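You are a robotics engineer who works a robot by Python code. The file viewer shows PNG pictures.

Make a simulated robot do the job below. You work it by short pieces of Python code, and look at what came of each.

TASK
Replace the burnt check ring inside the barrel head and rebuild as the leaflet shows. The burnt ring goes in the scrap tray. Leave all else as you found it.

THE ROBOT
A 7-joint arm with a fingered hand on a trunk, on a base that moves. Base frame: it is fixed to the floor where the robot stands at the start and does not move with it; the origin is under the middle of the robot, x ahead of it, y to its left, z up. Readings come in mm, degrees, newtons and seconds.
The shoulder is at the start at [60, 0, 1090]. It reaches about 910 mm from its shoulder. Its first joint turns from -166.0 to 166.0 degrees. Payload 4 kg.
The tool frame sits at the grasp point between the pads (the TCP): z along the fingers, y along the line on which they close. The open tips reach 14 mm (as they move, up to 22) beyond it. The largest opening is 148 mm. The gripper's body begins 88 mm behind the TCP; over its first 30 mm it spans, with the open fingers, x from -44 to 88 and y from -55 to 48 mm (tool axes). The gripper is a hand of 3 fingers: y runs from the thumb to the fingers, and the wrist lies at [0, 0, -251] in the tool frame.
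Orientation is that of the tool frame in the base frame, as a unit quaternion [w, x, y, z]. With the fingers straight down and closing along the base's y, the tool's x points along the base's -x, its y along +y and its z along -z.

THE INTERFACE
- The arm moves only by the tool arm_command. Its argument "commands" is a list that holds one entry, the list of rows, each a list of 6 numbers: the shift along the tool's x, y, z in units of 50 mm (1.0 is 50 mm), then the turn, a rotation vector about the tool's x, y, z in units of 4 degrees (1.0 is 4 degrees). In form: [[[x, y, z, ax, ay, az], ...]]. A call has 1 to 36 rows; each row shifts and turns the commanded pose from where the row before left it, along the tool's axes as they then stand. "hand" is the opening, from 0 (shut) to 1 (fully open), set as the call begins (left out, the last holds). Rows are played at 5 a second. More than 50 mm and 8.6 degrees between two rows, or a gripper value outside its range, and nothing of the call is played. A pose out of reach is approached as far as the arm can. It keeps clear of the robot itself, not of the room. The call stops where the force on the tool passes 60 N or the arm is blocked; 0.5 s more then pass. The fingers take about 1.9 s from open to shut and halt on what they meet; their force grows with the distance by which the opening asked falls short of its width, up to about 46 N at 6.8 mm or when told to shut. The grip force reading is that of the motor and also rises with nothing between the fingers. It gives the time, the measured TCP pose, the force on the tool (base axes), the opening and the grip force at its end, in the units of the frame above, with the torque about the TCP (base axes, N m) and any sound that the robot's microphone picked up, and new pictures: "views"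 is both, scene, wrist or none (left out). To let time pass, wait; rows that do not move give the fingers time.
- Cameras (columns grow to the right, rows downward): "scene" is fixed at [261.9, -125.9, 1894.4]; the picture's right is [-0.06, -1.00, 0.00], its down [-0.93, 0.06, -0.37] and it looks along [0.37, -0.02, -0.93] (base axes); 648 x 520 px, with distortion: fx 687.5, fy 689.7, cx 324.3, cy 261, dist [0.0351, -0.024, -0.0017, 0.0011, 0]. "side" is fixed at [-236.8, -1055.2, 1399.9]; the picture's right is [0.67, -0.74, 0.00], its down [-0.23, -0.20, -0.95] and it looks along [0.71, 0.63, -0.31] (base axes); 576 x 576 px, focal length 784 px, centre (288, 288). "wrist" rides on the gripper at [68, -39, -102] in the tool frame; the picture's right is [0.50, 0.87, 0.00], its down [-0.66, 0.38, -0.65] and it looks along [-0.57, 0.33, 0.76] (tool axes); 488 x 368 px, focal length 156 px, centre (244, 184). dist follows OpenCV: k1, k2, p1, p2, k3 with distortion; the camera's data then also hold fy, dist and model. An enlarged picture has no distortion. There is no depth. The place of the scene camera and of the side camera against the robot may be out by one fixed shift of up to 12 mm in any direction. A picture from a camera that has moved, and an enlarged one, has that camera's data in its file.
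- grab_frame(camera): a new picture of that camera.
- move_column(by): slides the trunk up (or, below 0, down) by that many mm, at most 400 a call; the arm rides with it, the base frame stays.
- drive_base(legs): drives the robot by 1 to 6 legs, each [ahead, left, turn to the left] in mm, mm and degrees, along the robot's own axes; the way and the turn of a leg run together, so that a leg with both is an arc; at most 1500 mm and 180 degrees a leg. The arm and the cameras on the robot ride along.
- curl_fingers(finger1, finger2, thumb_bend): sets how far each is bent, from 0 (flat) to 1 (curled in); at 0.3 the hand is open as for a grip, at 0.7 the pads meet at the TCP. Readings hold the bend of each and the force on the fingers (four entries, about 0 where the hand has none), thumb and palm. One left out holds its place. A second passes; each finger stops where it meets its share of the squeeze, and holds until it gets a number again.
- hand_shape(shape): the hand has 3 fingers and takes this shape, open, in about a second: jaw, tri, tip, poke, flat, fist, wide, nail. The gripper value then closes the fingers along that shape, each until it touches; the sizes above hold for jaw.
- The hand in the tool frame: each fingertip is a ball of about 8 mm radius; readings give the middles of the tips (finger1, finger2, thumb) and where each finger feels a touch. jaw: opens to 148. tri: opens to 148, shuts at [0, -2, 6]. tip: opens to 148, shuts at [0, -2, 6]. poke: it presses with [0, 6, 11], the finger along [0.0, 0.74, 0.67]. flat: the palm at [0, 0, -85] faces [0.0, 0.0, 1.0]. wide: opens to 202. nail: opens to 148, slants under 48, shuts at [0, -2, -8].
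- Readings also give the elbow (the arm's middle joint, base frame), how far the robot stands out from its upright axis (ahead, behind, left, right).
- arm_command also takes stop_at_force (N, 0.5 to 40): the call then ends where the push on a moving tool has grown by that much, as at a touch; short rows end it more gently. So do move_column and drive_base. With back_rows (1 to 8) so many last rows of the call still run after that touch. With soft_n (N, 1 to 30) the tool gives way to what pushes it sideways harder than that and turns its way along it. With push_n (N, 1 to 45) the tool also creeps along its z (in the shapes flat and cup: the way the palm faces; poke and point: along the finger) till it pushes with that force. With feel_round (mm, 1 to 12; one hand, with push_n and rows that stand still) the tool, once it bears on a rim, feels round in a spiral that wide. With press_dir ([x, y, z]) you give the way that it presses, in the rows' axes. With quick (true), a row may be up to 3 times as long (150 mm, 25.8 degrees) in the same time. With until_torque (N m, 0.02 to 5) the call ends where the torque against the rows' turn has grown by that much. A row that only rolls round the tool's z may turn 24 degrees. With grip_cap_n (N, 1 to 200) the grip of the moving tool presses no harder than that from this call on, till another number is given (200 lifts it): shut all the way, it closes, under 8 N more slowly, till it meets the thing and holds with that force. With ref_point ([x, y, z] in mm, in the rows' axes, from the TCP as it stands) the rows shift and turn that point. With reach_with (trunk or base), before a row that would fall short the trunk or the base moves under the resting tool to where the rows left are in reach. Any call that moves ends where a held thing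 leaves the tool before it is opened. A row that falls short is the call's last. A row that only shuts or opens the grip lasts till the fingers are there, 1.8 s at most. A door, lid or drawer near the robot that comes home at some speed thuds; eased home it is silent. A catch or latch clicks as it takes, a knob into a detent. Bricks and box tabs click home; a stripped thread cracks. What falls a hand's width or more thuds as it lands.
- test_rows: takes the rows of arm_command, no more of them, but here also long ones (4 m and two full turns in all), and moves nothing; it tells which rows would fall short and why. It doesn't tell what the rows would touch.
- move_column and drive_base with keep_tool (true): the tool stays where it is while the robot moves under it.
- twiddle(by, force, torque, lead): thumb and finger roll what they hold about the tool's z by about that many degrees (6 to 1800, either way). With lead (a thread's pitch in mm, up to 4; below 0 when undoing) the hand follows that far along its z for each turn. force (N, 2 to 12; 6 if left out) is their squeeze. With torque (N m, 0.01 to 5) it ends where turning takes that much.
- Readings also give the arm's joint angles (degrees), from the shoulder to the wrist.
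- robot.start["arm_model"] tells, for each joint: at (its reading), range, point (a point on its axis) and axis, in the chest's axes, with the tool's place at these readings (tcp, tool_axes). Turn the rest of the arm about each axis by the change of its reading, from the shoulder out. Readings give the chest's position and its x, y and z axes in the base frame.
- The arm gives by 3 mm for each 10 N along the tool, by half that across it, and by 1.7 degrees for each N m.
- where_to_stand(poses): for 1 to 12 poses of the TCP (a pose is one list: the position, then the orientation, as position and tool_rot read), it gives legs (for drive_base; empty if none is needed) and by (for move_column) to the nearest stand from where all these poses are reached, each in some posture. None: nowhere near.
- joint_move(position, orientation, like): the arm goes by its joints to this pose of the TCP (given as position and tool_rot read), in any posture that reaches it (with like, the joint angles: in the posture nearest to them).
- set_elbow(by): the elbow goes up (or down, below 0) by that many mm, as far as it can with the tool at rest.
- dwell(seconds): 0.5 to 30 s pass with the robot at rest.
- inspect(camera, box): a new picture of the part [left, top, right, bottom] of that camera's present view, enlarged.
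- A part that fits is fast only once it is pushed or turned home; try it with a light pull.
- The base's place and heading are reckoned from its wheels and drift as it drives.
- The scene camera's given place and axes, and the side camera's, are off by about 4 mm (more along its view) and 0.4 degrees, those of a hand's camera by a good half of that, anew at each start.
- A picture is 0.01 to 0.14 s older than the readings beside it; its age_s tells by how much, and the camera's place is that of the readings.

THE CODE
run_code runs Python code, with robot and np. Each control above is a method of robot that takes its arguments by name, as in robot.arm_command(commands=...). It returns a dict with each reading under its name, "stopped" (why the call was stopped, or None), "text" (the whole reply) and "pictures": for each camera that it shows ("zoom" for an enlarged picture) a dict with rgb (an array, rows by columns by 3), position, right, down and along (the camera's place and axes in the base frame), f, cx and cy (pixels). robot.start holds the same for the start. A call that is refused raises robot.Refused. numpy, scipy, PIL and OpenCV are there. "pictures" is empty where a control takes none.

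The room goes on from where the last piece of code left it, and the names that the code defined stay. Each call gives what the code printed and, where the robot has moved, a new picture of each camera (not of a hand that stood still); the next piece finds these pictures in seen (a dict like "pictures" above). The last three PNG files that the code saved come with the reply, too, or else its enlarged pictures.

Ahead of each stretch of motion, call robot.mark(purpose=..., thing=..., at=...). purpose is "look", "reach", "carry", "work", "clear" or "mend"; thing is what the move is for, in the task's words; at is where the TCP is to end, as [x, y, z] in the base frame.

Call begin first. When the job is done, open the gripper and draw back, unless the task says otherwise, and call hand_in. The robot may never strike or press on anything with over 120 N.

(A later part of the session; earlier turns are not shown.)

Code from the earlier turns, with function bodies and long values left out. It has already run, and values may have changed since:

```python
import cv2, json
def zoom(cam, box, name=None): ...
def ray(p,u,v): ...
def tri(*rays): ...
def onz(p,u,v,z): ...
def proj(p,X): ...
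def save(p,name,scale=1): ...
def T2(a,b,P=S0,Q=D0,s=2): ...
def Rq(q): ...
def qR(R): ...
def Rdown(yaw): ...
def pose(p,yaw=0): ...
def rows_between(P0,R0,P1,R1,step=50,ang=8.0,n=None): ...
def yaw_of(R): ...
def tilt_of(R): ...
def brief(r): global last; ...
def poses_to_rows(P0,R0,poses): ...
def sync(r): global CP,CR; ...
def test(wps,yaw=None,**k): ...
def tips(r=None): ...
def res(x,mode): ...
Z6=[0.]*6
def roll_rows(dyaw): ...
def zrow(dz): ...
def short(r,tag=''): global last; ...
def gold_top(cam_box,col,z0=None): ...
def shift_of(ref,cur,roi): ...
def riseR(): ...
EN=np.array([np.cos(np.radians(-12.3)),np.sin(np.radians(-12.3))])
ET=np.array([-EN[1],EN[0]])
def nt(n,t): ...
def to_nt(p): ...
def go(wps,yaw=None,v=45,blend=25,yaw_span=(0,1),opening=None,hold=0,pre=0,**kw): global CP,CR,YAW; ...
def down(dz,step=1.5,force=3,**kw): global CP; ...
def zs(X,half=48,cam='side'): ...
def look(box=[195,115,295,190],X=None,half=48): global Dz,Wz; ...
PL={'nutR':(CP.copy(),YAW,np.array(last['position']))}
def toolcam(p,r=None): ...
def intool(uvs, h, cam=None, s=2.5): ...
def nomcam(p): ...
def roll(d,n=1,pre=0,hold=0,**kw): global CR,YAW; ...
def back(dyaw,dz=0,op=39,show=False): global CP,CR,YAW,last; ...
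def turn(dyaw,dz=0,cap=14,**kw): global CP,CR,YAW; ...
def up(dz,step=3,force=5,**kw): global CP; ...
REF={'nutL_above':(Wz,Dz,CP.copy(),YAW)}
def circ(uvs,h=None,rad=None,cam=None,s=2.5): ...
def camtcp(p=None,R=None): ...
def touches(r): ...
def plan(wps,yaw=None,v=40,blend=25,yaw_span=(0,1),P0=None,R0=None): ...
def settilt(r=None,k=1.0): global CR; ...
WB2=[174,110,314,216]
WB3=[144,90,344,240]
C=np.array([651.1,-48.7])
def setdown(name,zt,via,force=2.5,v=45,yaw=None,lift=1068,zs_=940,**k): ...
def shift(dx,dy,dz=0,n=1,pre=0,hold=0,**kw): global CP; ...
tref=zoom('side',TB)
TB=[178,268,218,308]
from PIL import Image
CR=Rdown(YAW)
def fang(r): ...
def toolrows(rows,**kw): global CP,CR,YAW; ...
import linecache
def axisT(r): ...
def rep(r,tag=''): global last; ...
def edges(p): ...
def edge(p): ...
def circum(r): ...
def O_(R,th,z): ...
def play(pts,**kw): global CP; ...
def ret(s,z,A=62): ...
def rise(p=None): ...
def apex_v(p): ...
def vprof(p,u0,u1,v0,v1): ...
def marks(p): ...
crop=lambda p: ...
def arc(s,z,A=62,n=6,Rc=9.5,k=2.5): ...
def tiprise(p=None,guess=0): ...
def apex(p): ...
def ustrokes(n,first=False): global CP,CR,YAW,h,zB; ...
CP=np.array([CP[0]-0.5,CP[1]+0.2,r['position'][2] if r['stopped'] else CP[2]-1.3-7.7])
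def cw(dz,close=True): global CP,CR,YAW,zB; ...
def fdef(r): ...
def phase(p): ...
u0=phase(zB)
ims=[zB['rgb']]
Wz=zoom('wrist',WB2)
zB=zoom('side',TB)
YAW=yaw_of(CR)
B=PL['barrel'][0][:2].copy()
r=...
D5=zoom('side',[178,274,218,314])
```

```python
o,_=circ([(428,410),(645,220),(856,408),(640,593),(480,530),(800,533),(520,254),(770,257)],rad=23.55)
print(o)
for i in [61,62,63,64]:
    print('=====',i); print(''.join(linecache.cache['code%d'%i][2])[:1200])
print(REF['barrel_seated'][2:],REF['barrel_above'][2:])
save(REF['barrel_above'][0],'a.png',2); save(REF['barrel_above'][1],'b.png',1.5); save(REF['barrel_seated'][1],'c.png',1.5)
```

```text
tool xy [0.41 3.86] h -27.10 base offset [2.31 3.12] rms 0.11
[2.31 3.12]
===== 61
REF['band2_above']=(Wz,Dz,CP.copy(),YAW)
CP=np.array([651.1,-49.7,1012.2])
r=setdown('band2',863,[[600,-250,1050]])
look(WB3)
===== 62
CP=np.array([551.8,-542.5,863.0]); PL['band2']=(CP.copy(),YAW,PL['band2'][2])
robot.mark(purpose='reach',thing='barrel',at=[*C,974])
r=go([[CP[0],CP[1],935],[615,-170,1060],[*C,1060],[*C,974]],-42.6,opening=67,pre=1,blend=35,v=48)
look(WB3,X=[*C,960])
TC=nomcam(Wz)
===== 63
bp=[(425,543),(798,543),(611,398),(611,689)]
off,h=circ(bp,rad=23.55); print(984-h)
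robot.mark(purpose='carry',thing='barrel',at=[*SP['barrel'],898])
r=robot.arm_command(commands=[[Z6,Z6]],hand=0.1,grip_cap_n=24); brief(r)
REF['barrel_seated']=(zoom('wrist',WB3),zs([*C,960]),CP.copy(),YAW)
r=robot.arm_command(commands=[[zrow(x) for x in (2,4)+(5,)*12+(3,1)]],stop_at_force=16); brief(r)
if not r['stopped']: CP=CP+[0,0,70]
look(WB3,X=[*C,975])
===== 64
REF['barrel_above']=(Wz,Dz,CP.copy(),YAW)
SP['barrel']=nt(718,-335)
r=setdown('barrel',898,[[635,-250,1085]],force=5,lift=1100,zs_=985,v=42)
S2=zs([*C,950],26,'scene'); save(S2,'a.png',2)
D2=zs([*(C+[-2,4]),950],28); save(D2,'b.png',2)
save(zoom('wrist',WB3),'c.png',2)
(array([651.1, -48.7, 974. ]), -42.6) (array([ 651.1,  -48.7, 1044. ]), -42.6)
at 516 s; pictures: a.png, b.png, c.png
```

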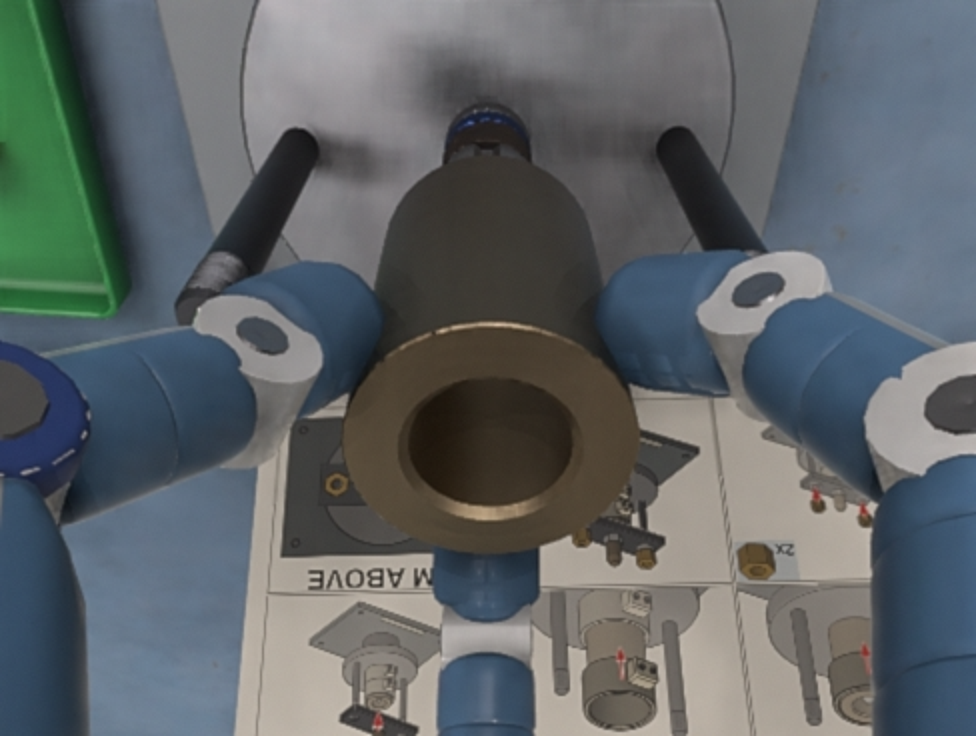

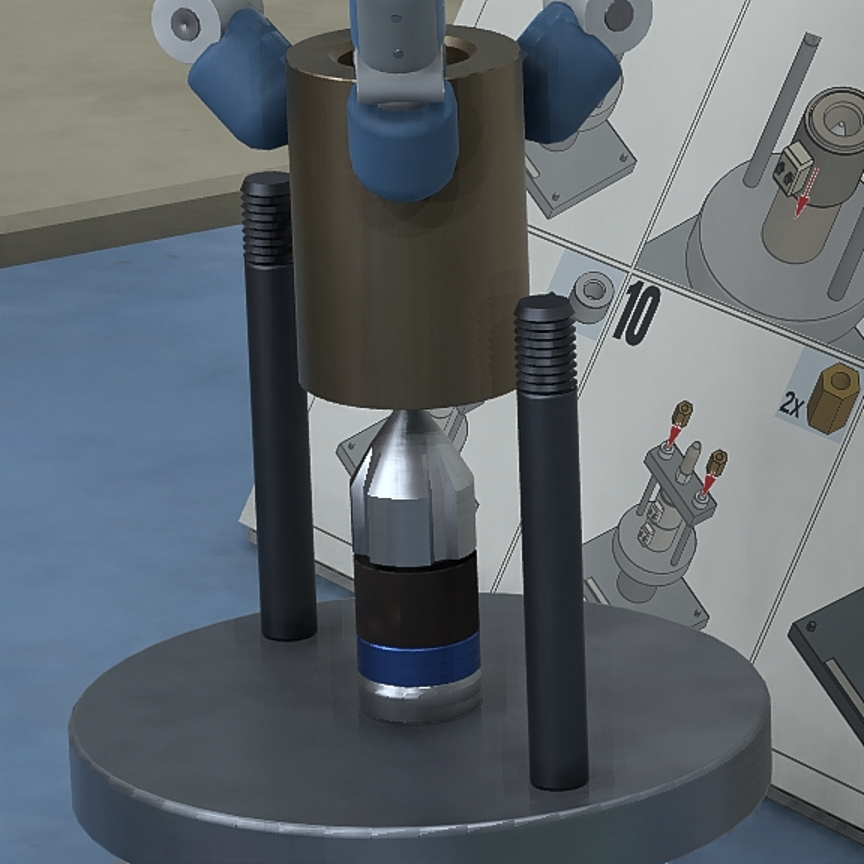

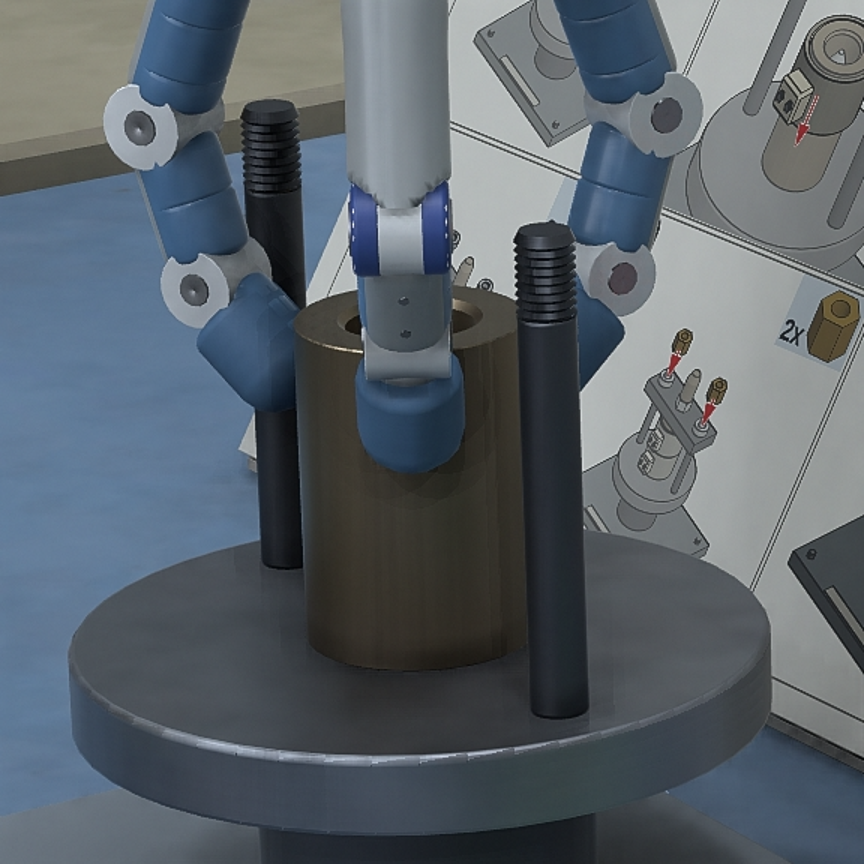

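```python
B2=B+[2.2,2.4]
robot.mark(purpose='reach',thing='barrel',at=[*B2,898.5])
r=go([[*B2,918],[*B2,898.5]],v=16,blend=6,opening=62)
Wz=zoom('wrist',WB3); save(Wz,'c.png',2.5)
r=robot.arm_command(commands=[[Z6]*3],hand=0.1,grip_cap_n=24); short(r,'grip'); print(r['fingertips'],circum(r))
robot.mark(purpose='carry',thing='barrel',at=[*C,974])
r=go([[*B2,990],[635,-250,1090],[*C,1102],[*C,1044]],v=42,blend=30)
look(WB3,X=[*C,975]); TC=nomcam(Wz)
Image.fromarray(np.hstack([REF['barrel_above'][1]['rgb'],Dz['rgb']])).resize((1728,864)).save('b.png')
```

```text
t 517.3 pos [ 631.9 -481.4  898. ] yaw -42.8 tilt [ 0.11 -0.04] F [0.2, -0.2, 0.7] T [0.03, 0.02, 0.0] w 61.3 gf 0.1 ff [0.1, 0.0, 0.0, 0.0, 0.1, 0.1] stop None
   > joints allow a turn about the tool's z of: [300.0, -130.0]
   meas-cmd [-0.3 -2.8 -0.5] joints [21.1, 37.7, -6.0, 93.8, 4.9, 48.7, -87.6]
grip t 518.7 [ 631.7 -481.4  897.7] yaw -42.9 F [-0.4, -0.7, -0.3] T [0.0, 0.04, 0.05] w 39.9 gf 16.6 ff [16.6, 15.6, 0.1, 0.0, 16.0, 0.1]  
[[23.5, 13.8, 6.0], [-23.0, 13.0, 6.1], [0.1, -28.7, 5.8]] (array([ 0.5, -1.2]), 27.5)
t 522.9 pos [ 649.2  -52.1 1042.9] yaw -42.9 tilt [0. 0.] F [-0.5, -0.9, -6.1] T [0.0, 0.01, 0.01] w 39.5 gf 24.0 ff [23.0, 21.0, 0.0, 0.1, 22.8, 0.1] stop None
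   > touch: [[19.9, 10.0, 6.4], [-18.0, 11.3, 6.2], [-1.1, -24.0, 5.6]]
   > joints allow a turn about the tool's z of: [210.0, -190.0]
   meas-cmd [-1.9 -3.4 -1.1] joints [-19.8, 16.9, 10.5, 99.3, -3.4, 64.0, -27.2]
at 523 s; pictures: scene, wrist, side, c.png, a.png, b.png
```

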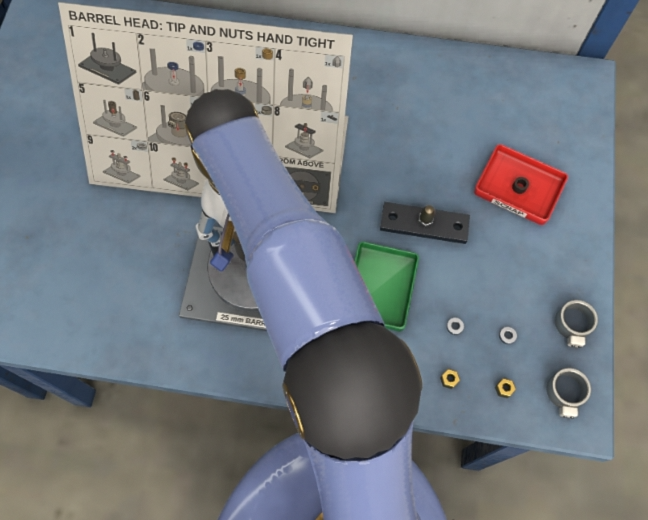

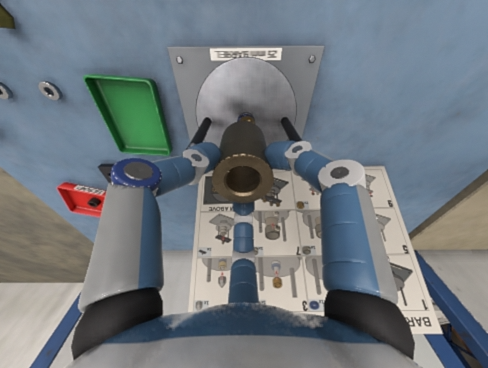

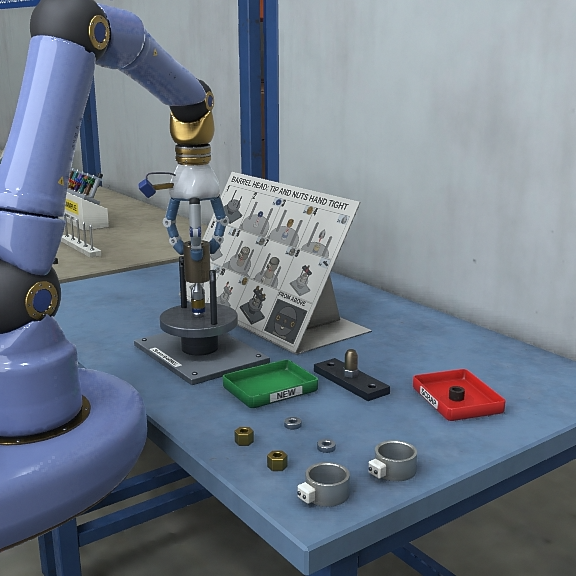

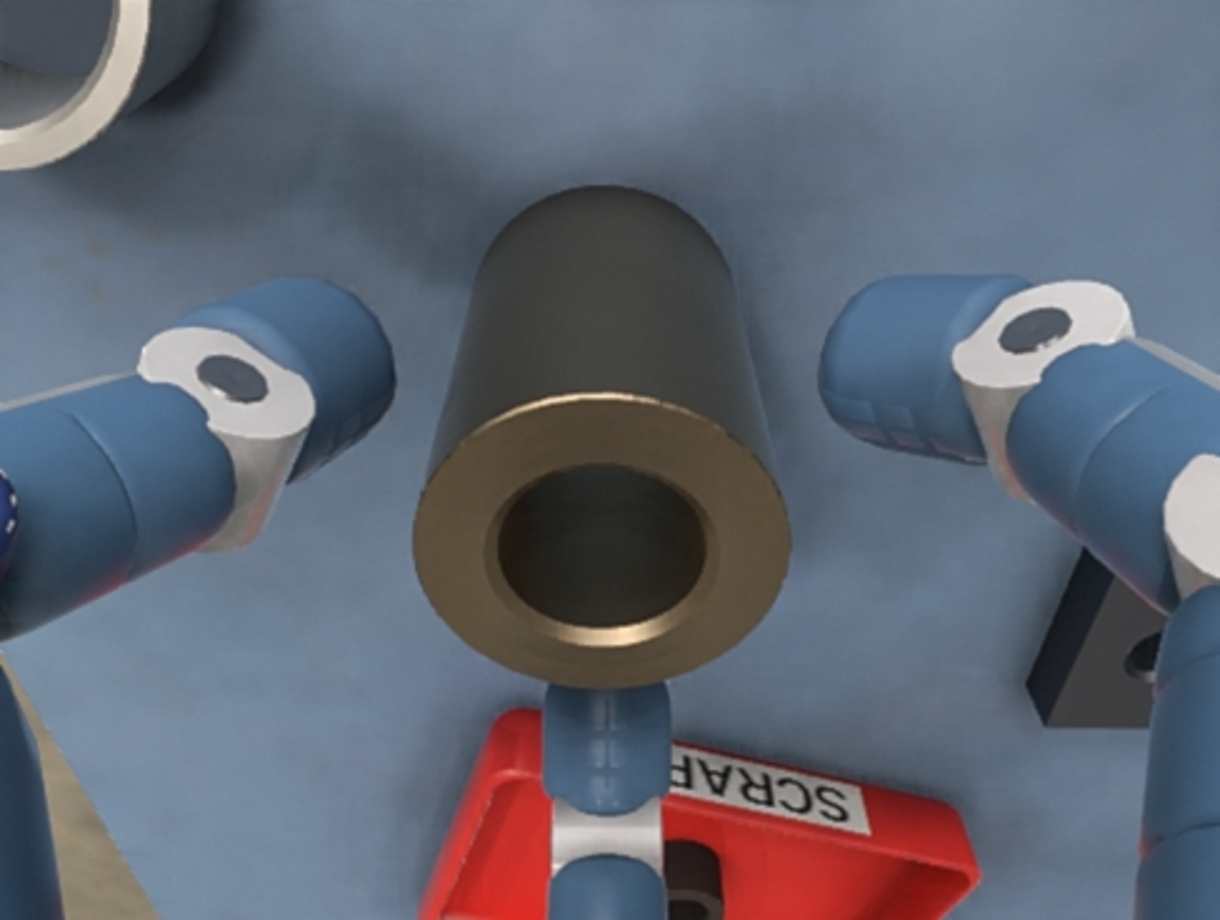

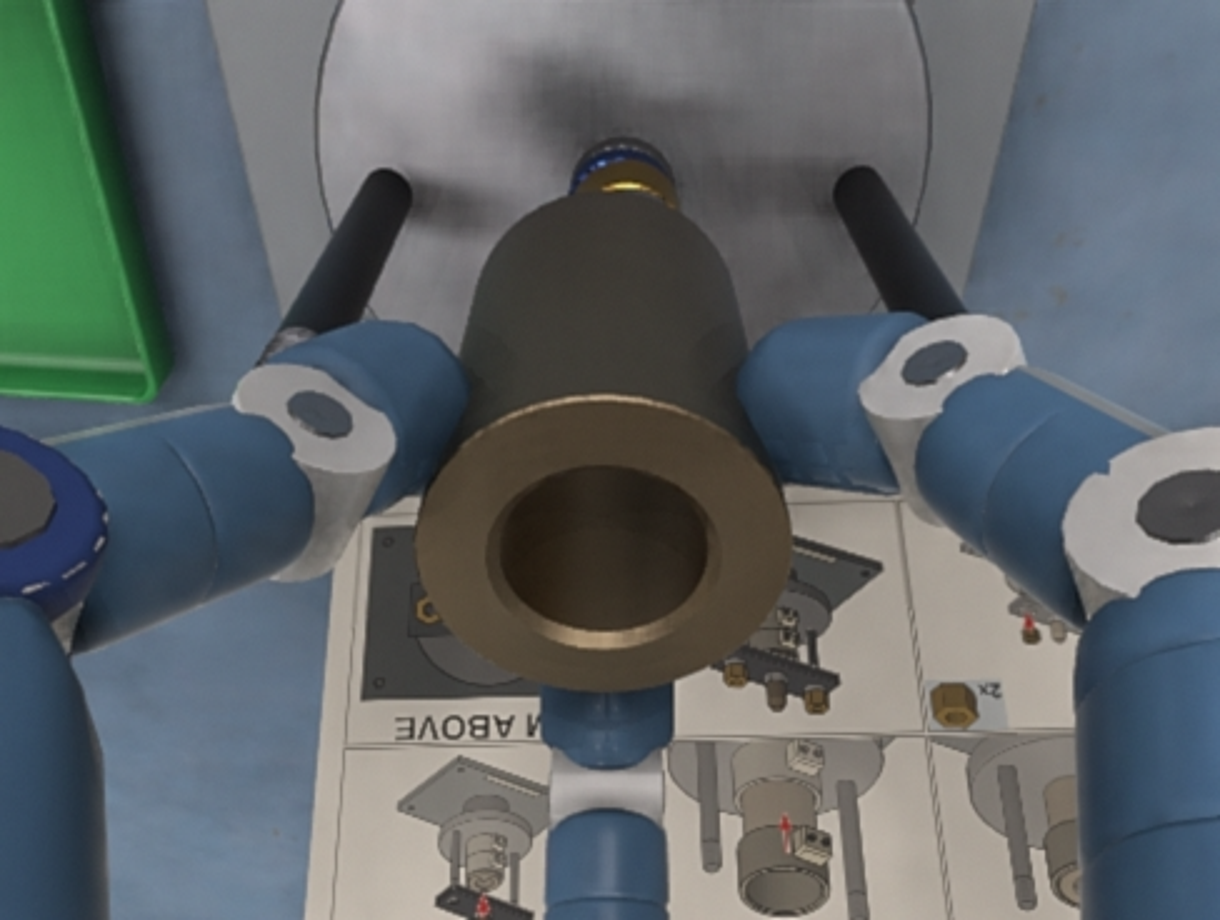

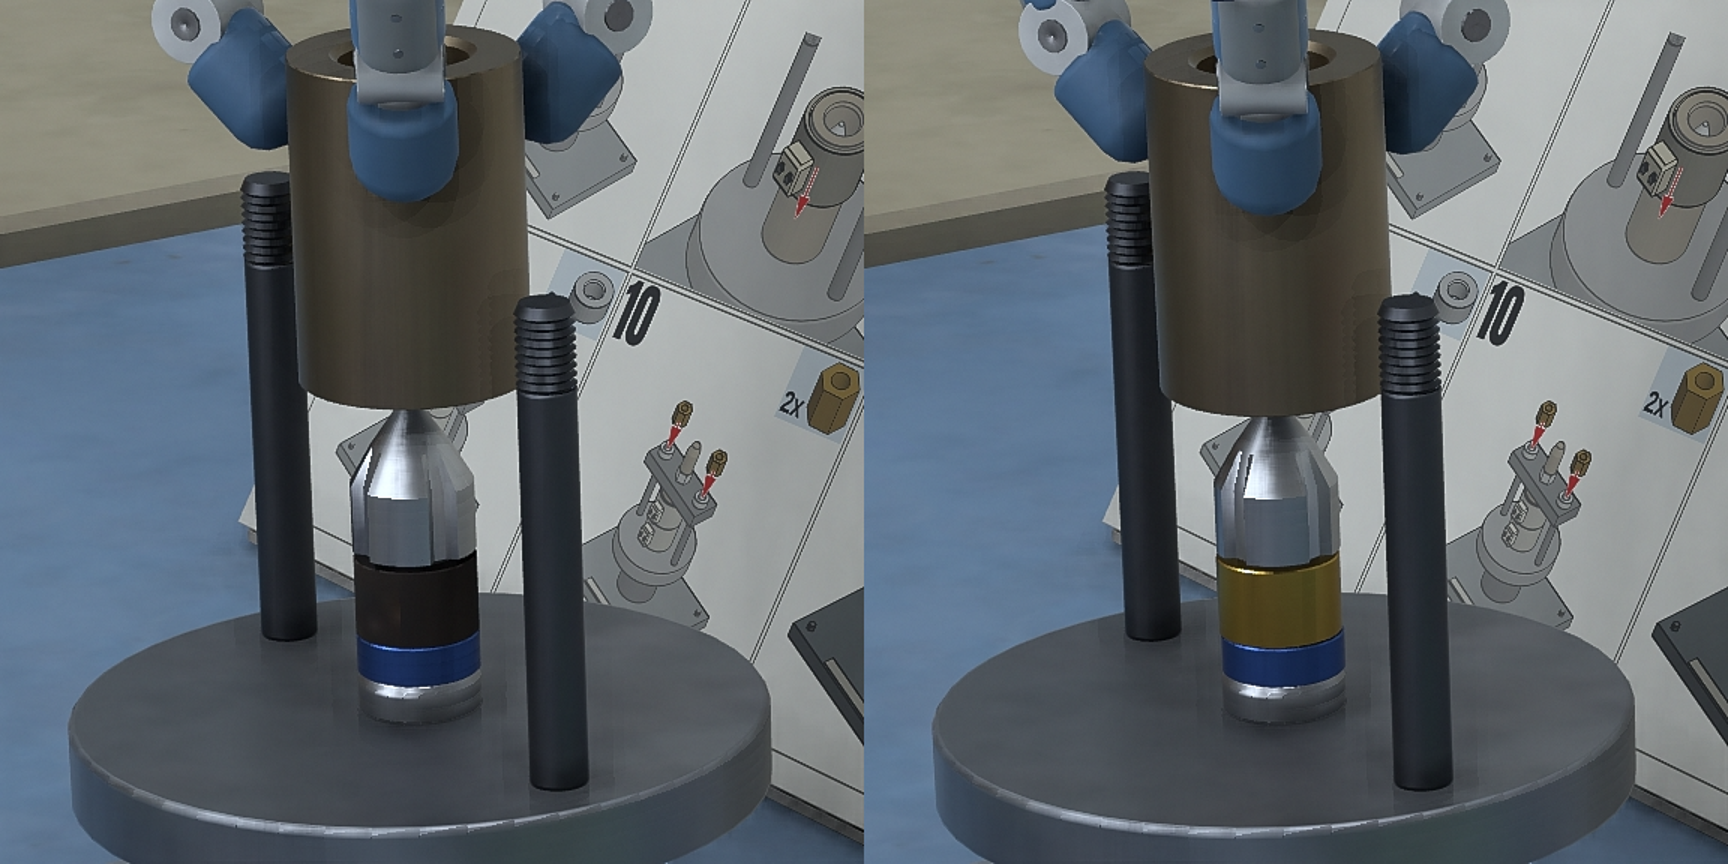

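```python
r=go([CP+[3.0,3.3,-6],CP+[3.0,3.3,-17]],v=7,blend=3)
look(WB3,X=[*C,975]); TC=nomcam(Wz)
Image.fromarray(np.hstack([REF['barrel_above'][1]['rgb'],Dz['rgb']])).resize((1728,864)).save('b.png')
```

```text
t 524.2 pos [ 655.3  -48.7 1026.9] yaw -42.9 tilt [0.04 0.11] F [0.1, -0.3, -6.3] T [-0.02, 0.0, -0.02] w 39.5 gf 24.4 ff [22.9, 21.0, 0.1, 0.1, 22.9, 0.0] stop None
   > touch: [[19.5, 10.1, 6.6], [-18.4, 11.2, 5.8], [-1.2, -23.8, 6.0]]
   > joints allow a turn about the tool's z of: [210.0, -190.0]
   meas-cmd [ 1.2 -3.3 -0.1] joints [-20.2, 18.7, 10.5, 99.9, -3.8, 61.7, -26.5]
at 524 s; pictures: scene, wrist, side, a.png, b.png
```

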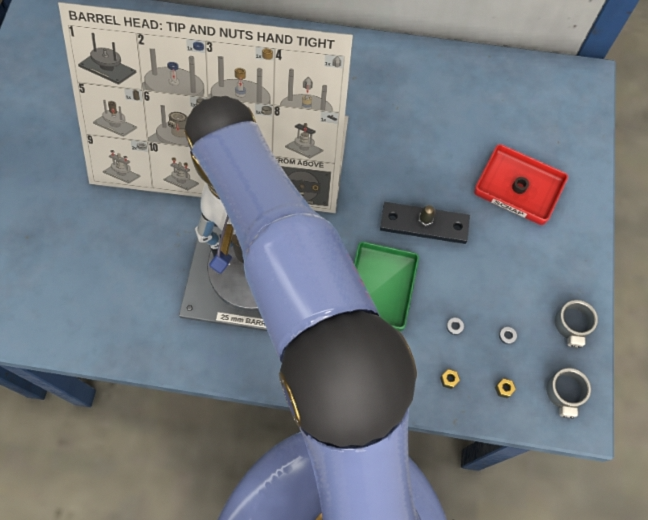

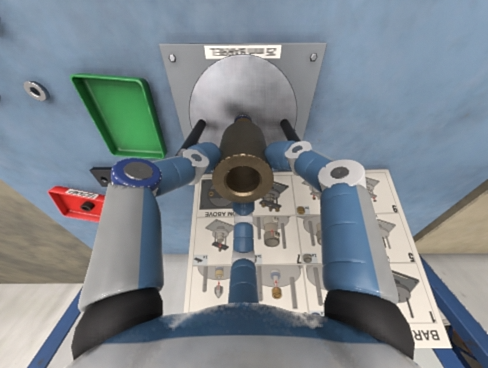

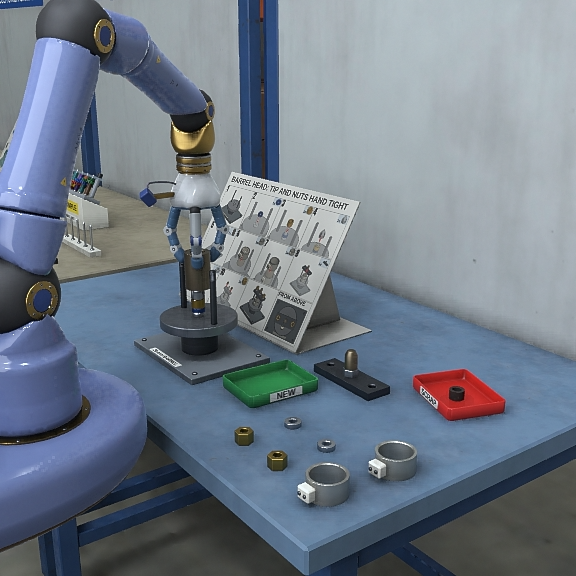

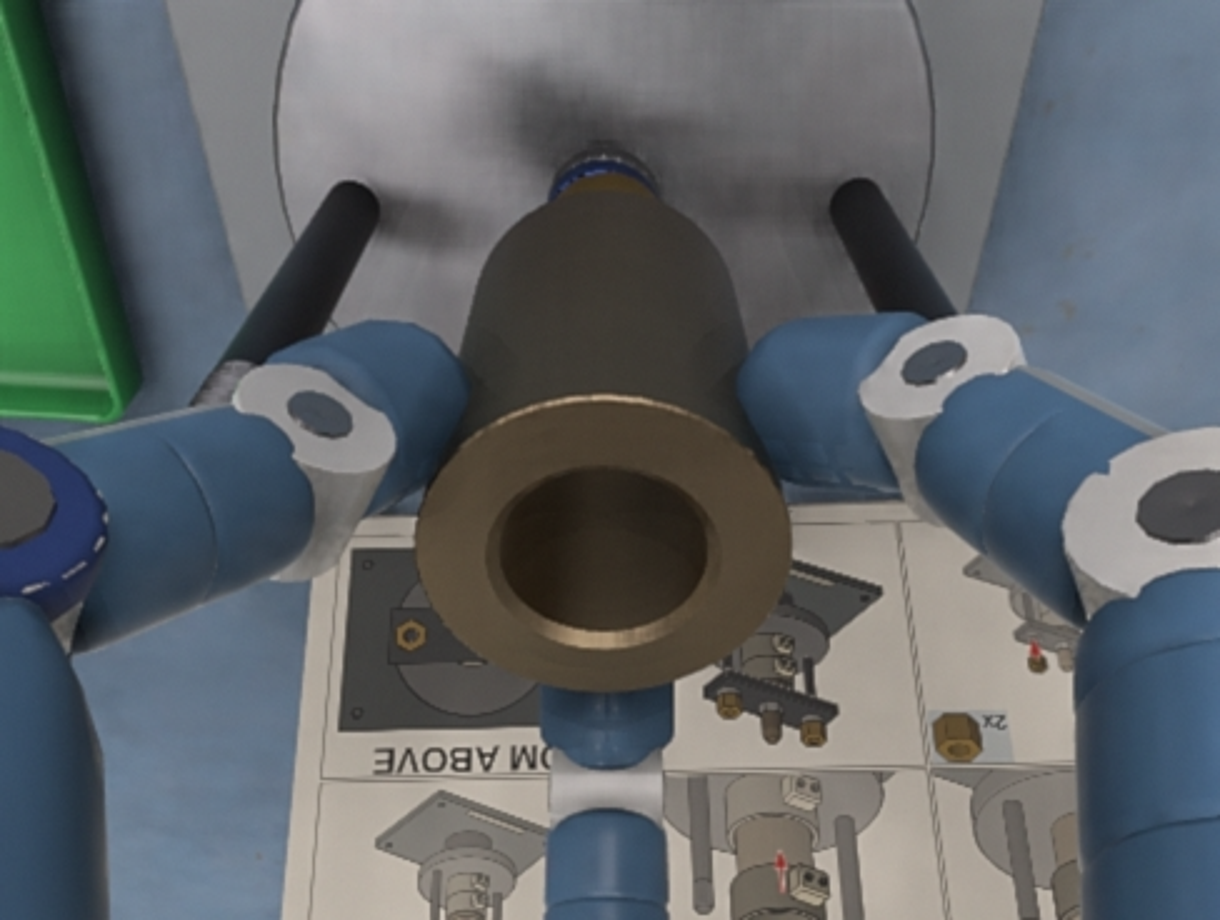

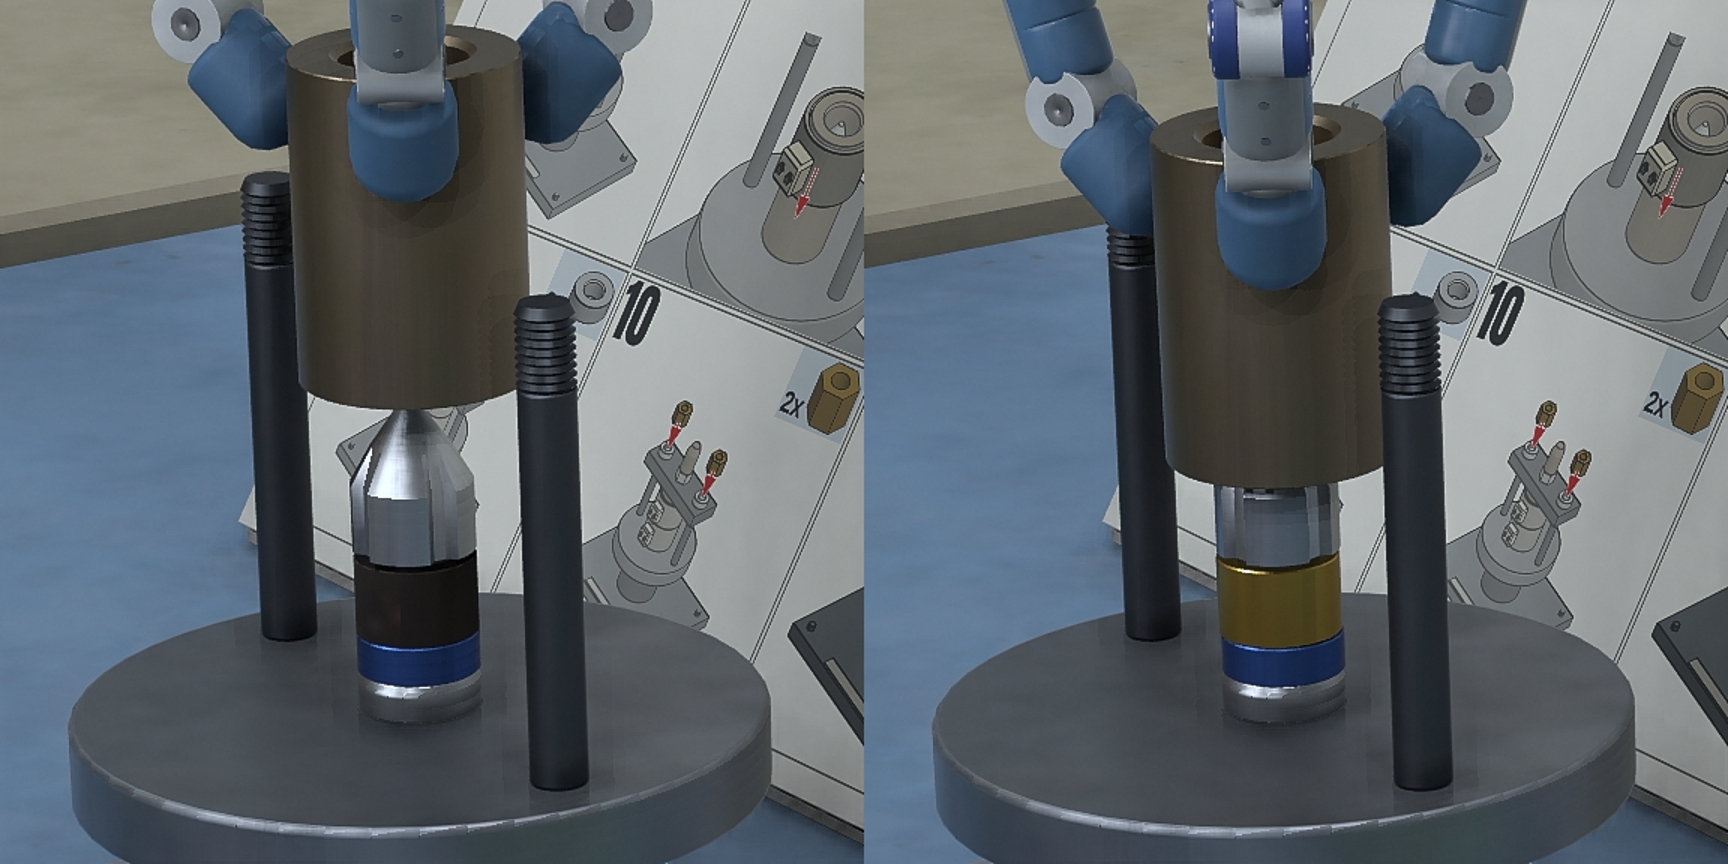

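```python
rows=[zrow(-x) for x in (2,)*4+(4,)*10+(2,)*5]
r=robot.arm_command(commands=[rows],stop_at_force=8); brief(r)
CP=np.array([CP[0],CP[1],r['position'][2] if r['stopped'] else CP[2]-58])
look(WB3,X=[*C,960]); TC=nomcam(Wz)
Image.fromarray(np.hstack([REF['barrel_seated'][1]['rgb'],Dz['rgb']])).resize((1728,864)).save('b.png')
```

```text
t 528.6 pos [653.8 -46.2 974. ] yaw -42.8 tilt [-0.04 -0.11] F [-1.6, -1.2, -3.7] T [0.0, 0.04, 0.02] w 39.5 gf 24.3 ff [23.7, 21.5, 0.1, 0.0, 25.5, 0.1] stop stopped in row 19: the force on the tool changed by as much as was asked; the commanded pose now lies on the row's line, as far along as the tool got
   > touch: [[20.1, 9.8, 6.0], [-19.7, 10.2, 6.4], [-0.9, -23.4, 6.1]]
   > joints allow a turn about the tool's z of: [250.0, -190.0]
   > stopped in row 19: the force on the tool changed by as much as was asked; the commanded pose now lies on the row's line, as far along as the tool got
at 529 s; pictures: scene, wrist, side, a.png, b.png
```

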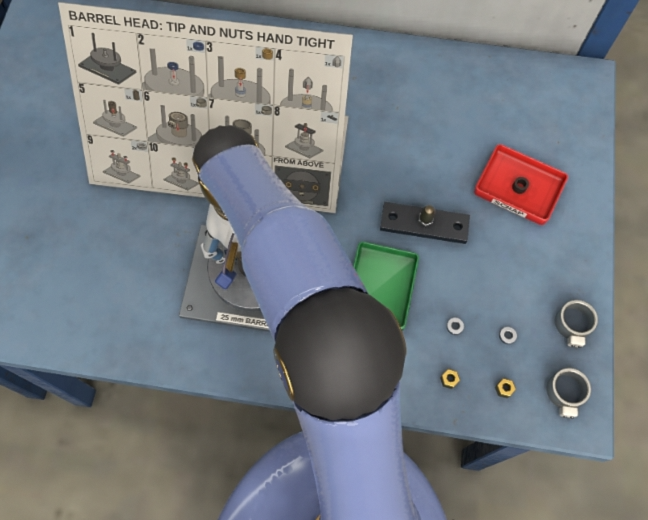

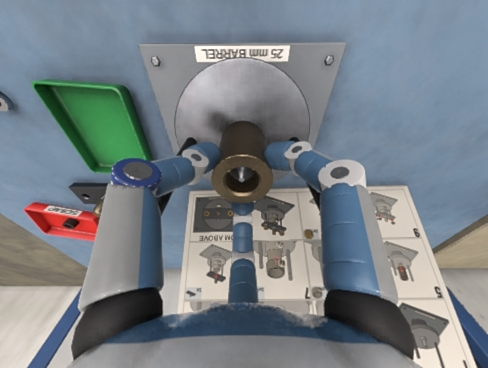

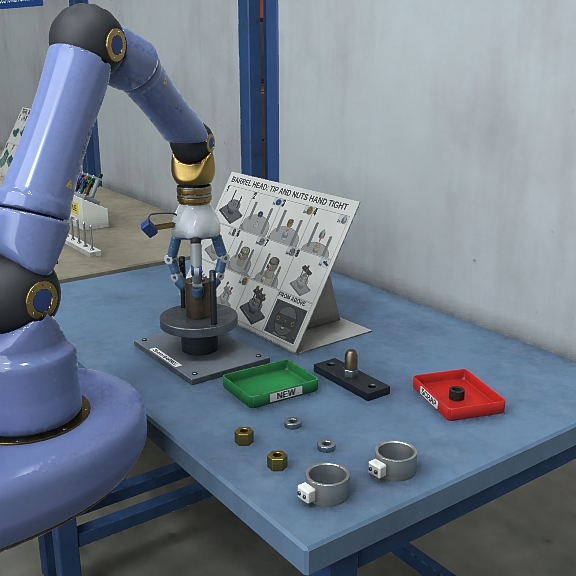

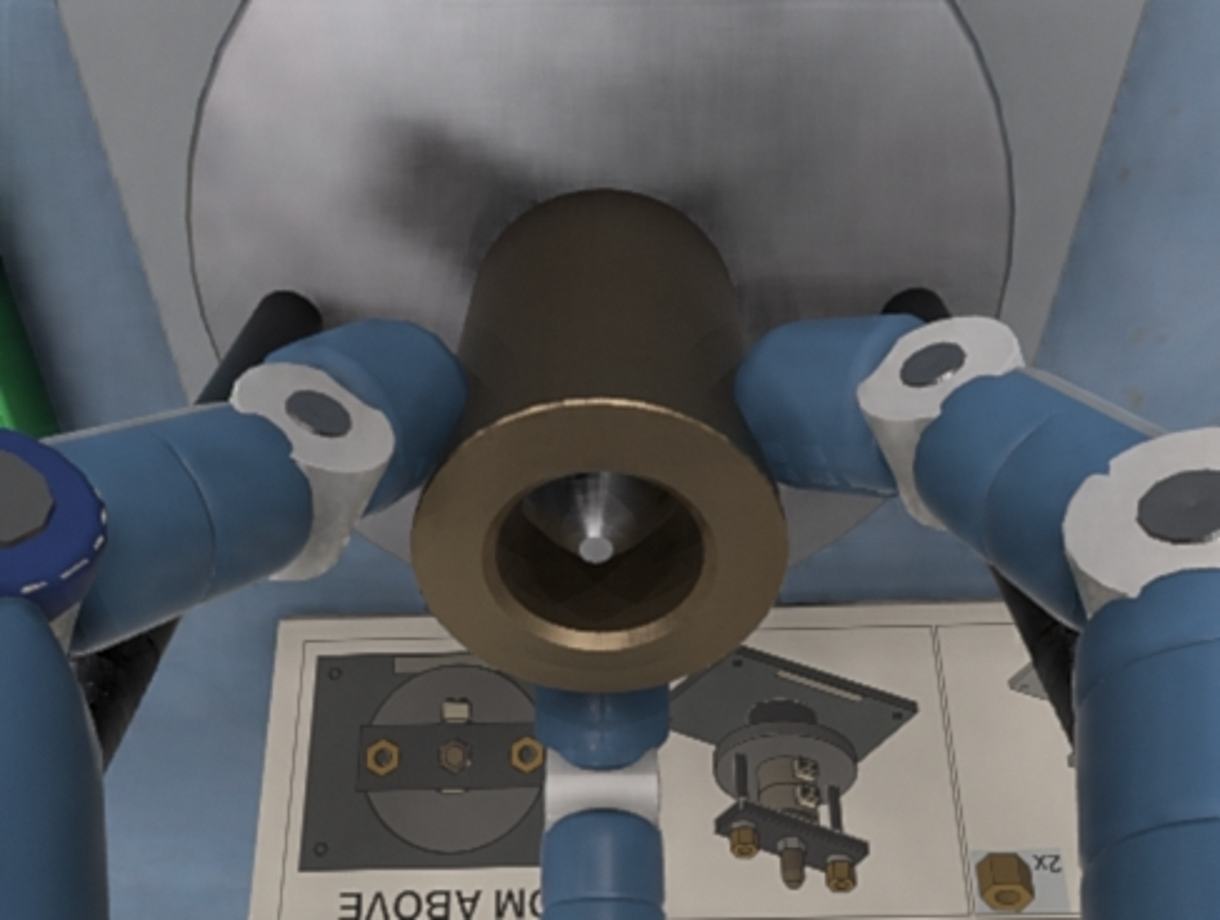

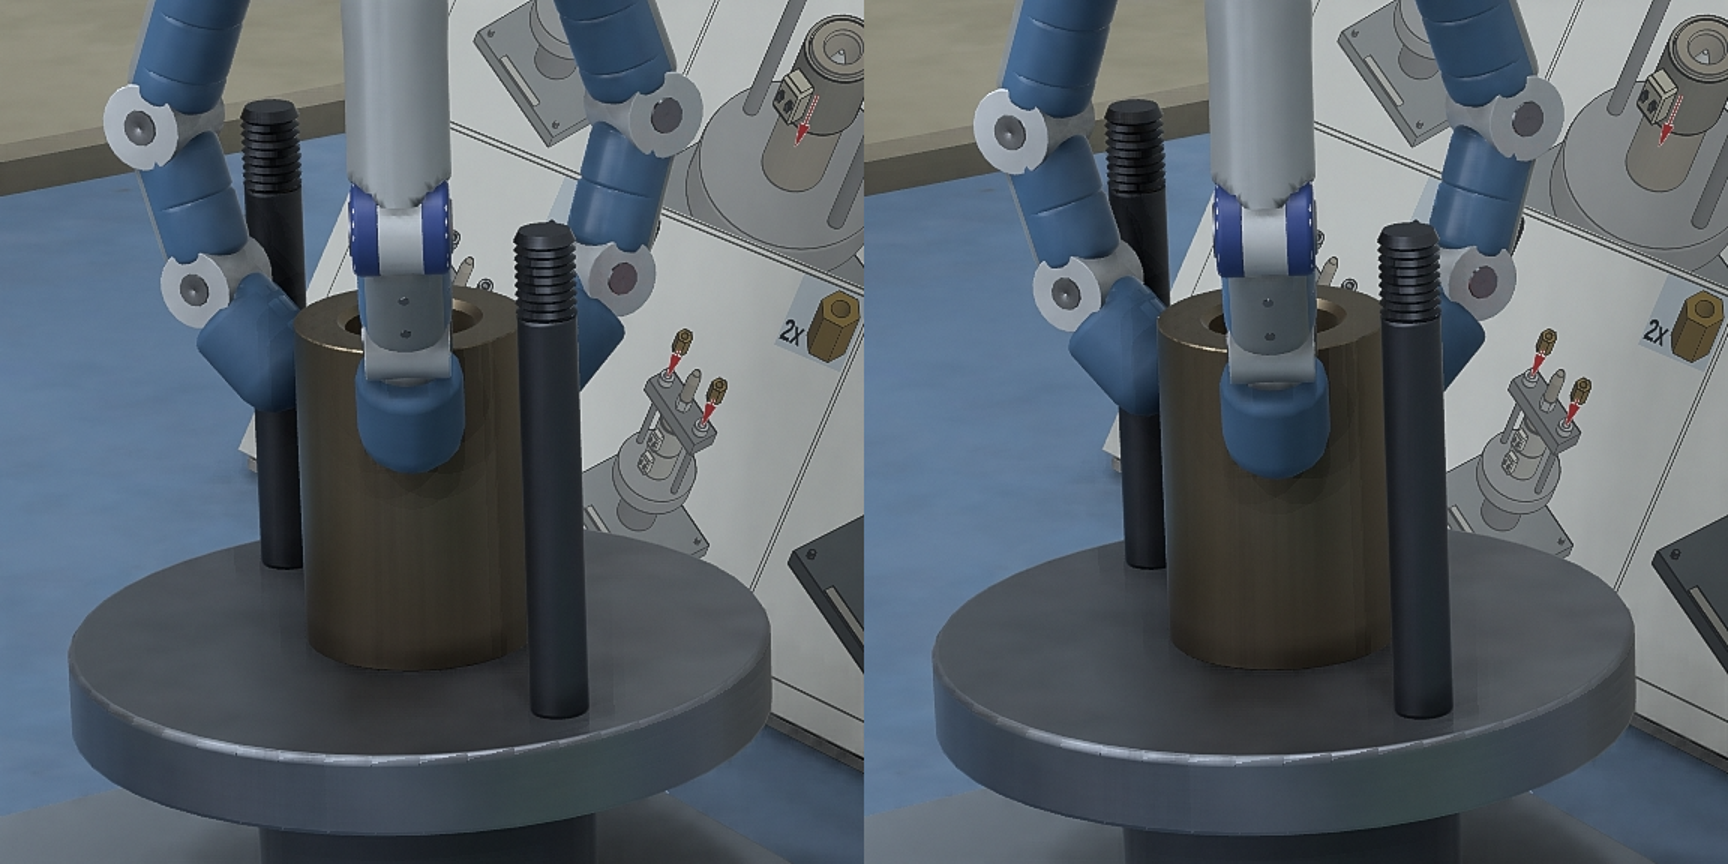

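```python
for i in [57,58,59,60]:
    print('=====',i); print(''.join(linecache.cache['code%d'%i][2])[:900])
print(PL['band2'],PL['band1'],[ (k,REF[k][2:]) for k in REF if 'band' in k])
robot.mark(purpose='clear',thing='barrel',at=[*C,1050])
r=robot.arm_command(commands=[[Z6,Z6]],hand=73/148); short(r,'open')
B=PL['band2'][0][:2].copy()
robot.mark(purpose='reach',thing='lower heater band',at=[*B,863])
r=go([[*CP[:2],1052],[630,-190,1048],[*B,950],[*B,897]],-42.6,v=45,blend=28,grip_cap_n=15)
look(WB3,X=[*B,865],half=48); TC=nomcam(Wz)
```

```text
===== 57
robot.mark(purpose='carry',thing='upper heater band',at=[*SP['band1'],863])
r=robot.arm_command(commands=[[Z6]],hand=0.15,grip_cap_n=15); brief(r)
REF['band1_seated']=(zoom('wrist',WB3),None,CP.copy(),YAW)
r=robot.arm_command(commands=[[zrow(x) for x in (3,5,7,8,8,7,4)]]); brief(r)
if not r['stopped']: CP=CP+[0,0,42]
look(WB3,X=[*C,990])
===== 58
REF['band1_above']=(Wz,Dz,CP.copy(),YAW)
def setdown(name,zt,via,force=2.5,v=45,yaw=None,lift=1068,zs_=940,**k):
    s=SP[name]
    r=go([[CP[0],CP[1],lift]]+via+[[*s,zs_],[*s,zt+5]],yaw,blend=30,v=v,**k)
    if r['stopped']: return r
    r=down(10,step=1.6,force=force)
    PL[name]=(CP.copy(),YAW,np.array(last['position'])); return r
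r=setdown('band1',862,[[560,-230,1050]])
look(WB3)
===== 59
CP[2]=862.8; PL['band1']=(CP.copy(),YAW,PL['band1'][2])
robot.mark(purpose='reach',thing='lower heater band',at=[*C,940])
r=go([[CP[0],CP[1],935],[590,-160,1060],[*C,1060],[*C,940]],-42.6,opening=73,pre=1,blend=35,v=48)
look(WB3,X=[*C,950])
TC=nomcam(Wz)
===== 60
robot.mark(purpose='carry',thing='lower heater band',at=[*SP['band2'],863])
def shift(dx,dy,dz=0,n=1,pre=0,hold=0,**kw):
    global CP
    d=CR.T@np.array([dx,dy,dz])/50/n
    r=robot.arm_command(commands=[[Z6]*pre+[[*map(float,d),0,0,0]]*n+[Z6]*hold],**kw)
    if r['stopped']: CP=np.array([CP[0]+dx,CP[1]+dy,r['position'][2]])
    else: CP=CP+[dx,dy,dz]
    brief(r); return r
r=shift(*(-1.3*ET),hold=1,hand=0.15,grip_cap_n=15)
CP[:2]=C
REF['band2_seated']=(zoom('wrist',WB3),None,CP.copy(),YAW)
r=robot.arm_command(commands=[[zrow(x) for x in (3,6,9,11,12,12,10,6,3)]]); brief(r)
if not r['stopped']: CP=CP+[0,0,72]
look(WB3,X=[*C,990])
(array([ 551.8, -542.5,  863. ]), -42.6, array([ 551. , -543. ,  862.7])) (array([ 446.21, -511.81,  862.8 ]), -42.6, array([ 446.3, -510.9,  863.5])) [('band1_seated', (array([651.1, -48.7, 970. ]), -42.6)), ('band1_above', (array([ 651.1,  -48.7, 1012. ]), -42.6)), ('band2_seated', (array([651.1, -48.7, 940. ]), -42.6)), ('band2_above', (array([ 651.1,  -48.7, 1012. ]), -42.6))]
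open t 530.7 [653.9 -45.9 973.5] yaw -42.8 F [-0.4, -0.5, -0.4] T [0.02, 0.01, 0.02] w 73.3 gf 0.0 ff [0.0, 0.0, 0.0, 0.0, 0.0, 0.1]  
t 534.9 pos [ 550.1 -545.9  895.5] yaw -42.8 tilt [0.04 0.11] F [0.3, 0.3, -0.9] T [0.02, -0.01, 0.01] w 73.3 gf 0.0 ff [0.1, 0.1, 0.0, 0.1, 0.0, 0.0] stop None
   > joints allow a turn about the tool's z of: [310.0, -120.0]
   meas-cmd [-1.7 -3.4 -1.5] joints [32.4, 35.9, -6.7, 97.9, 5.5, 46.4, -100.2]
at 535 s; pictures: scene, wrist, side, a.png, b.png
```

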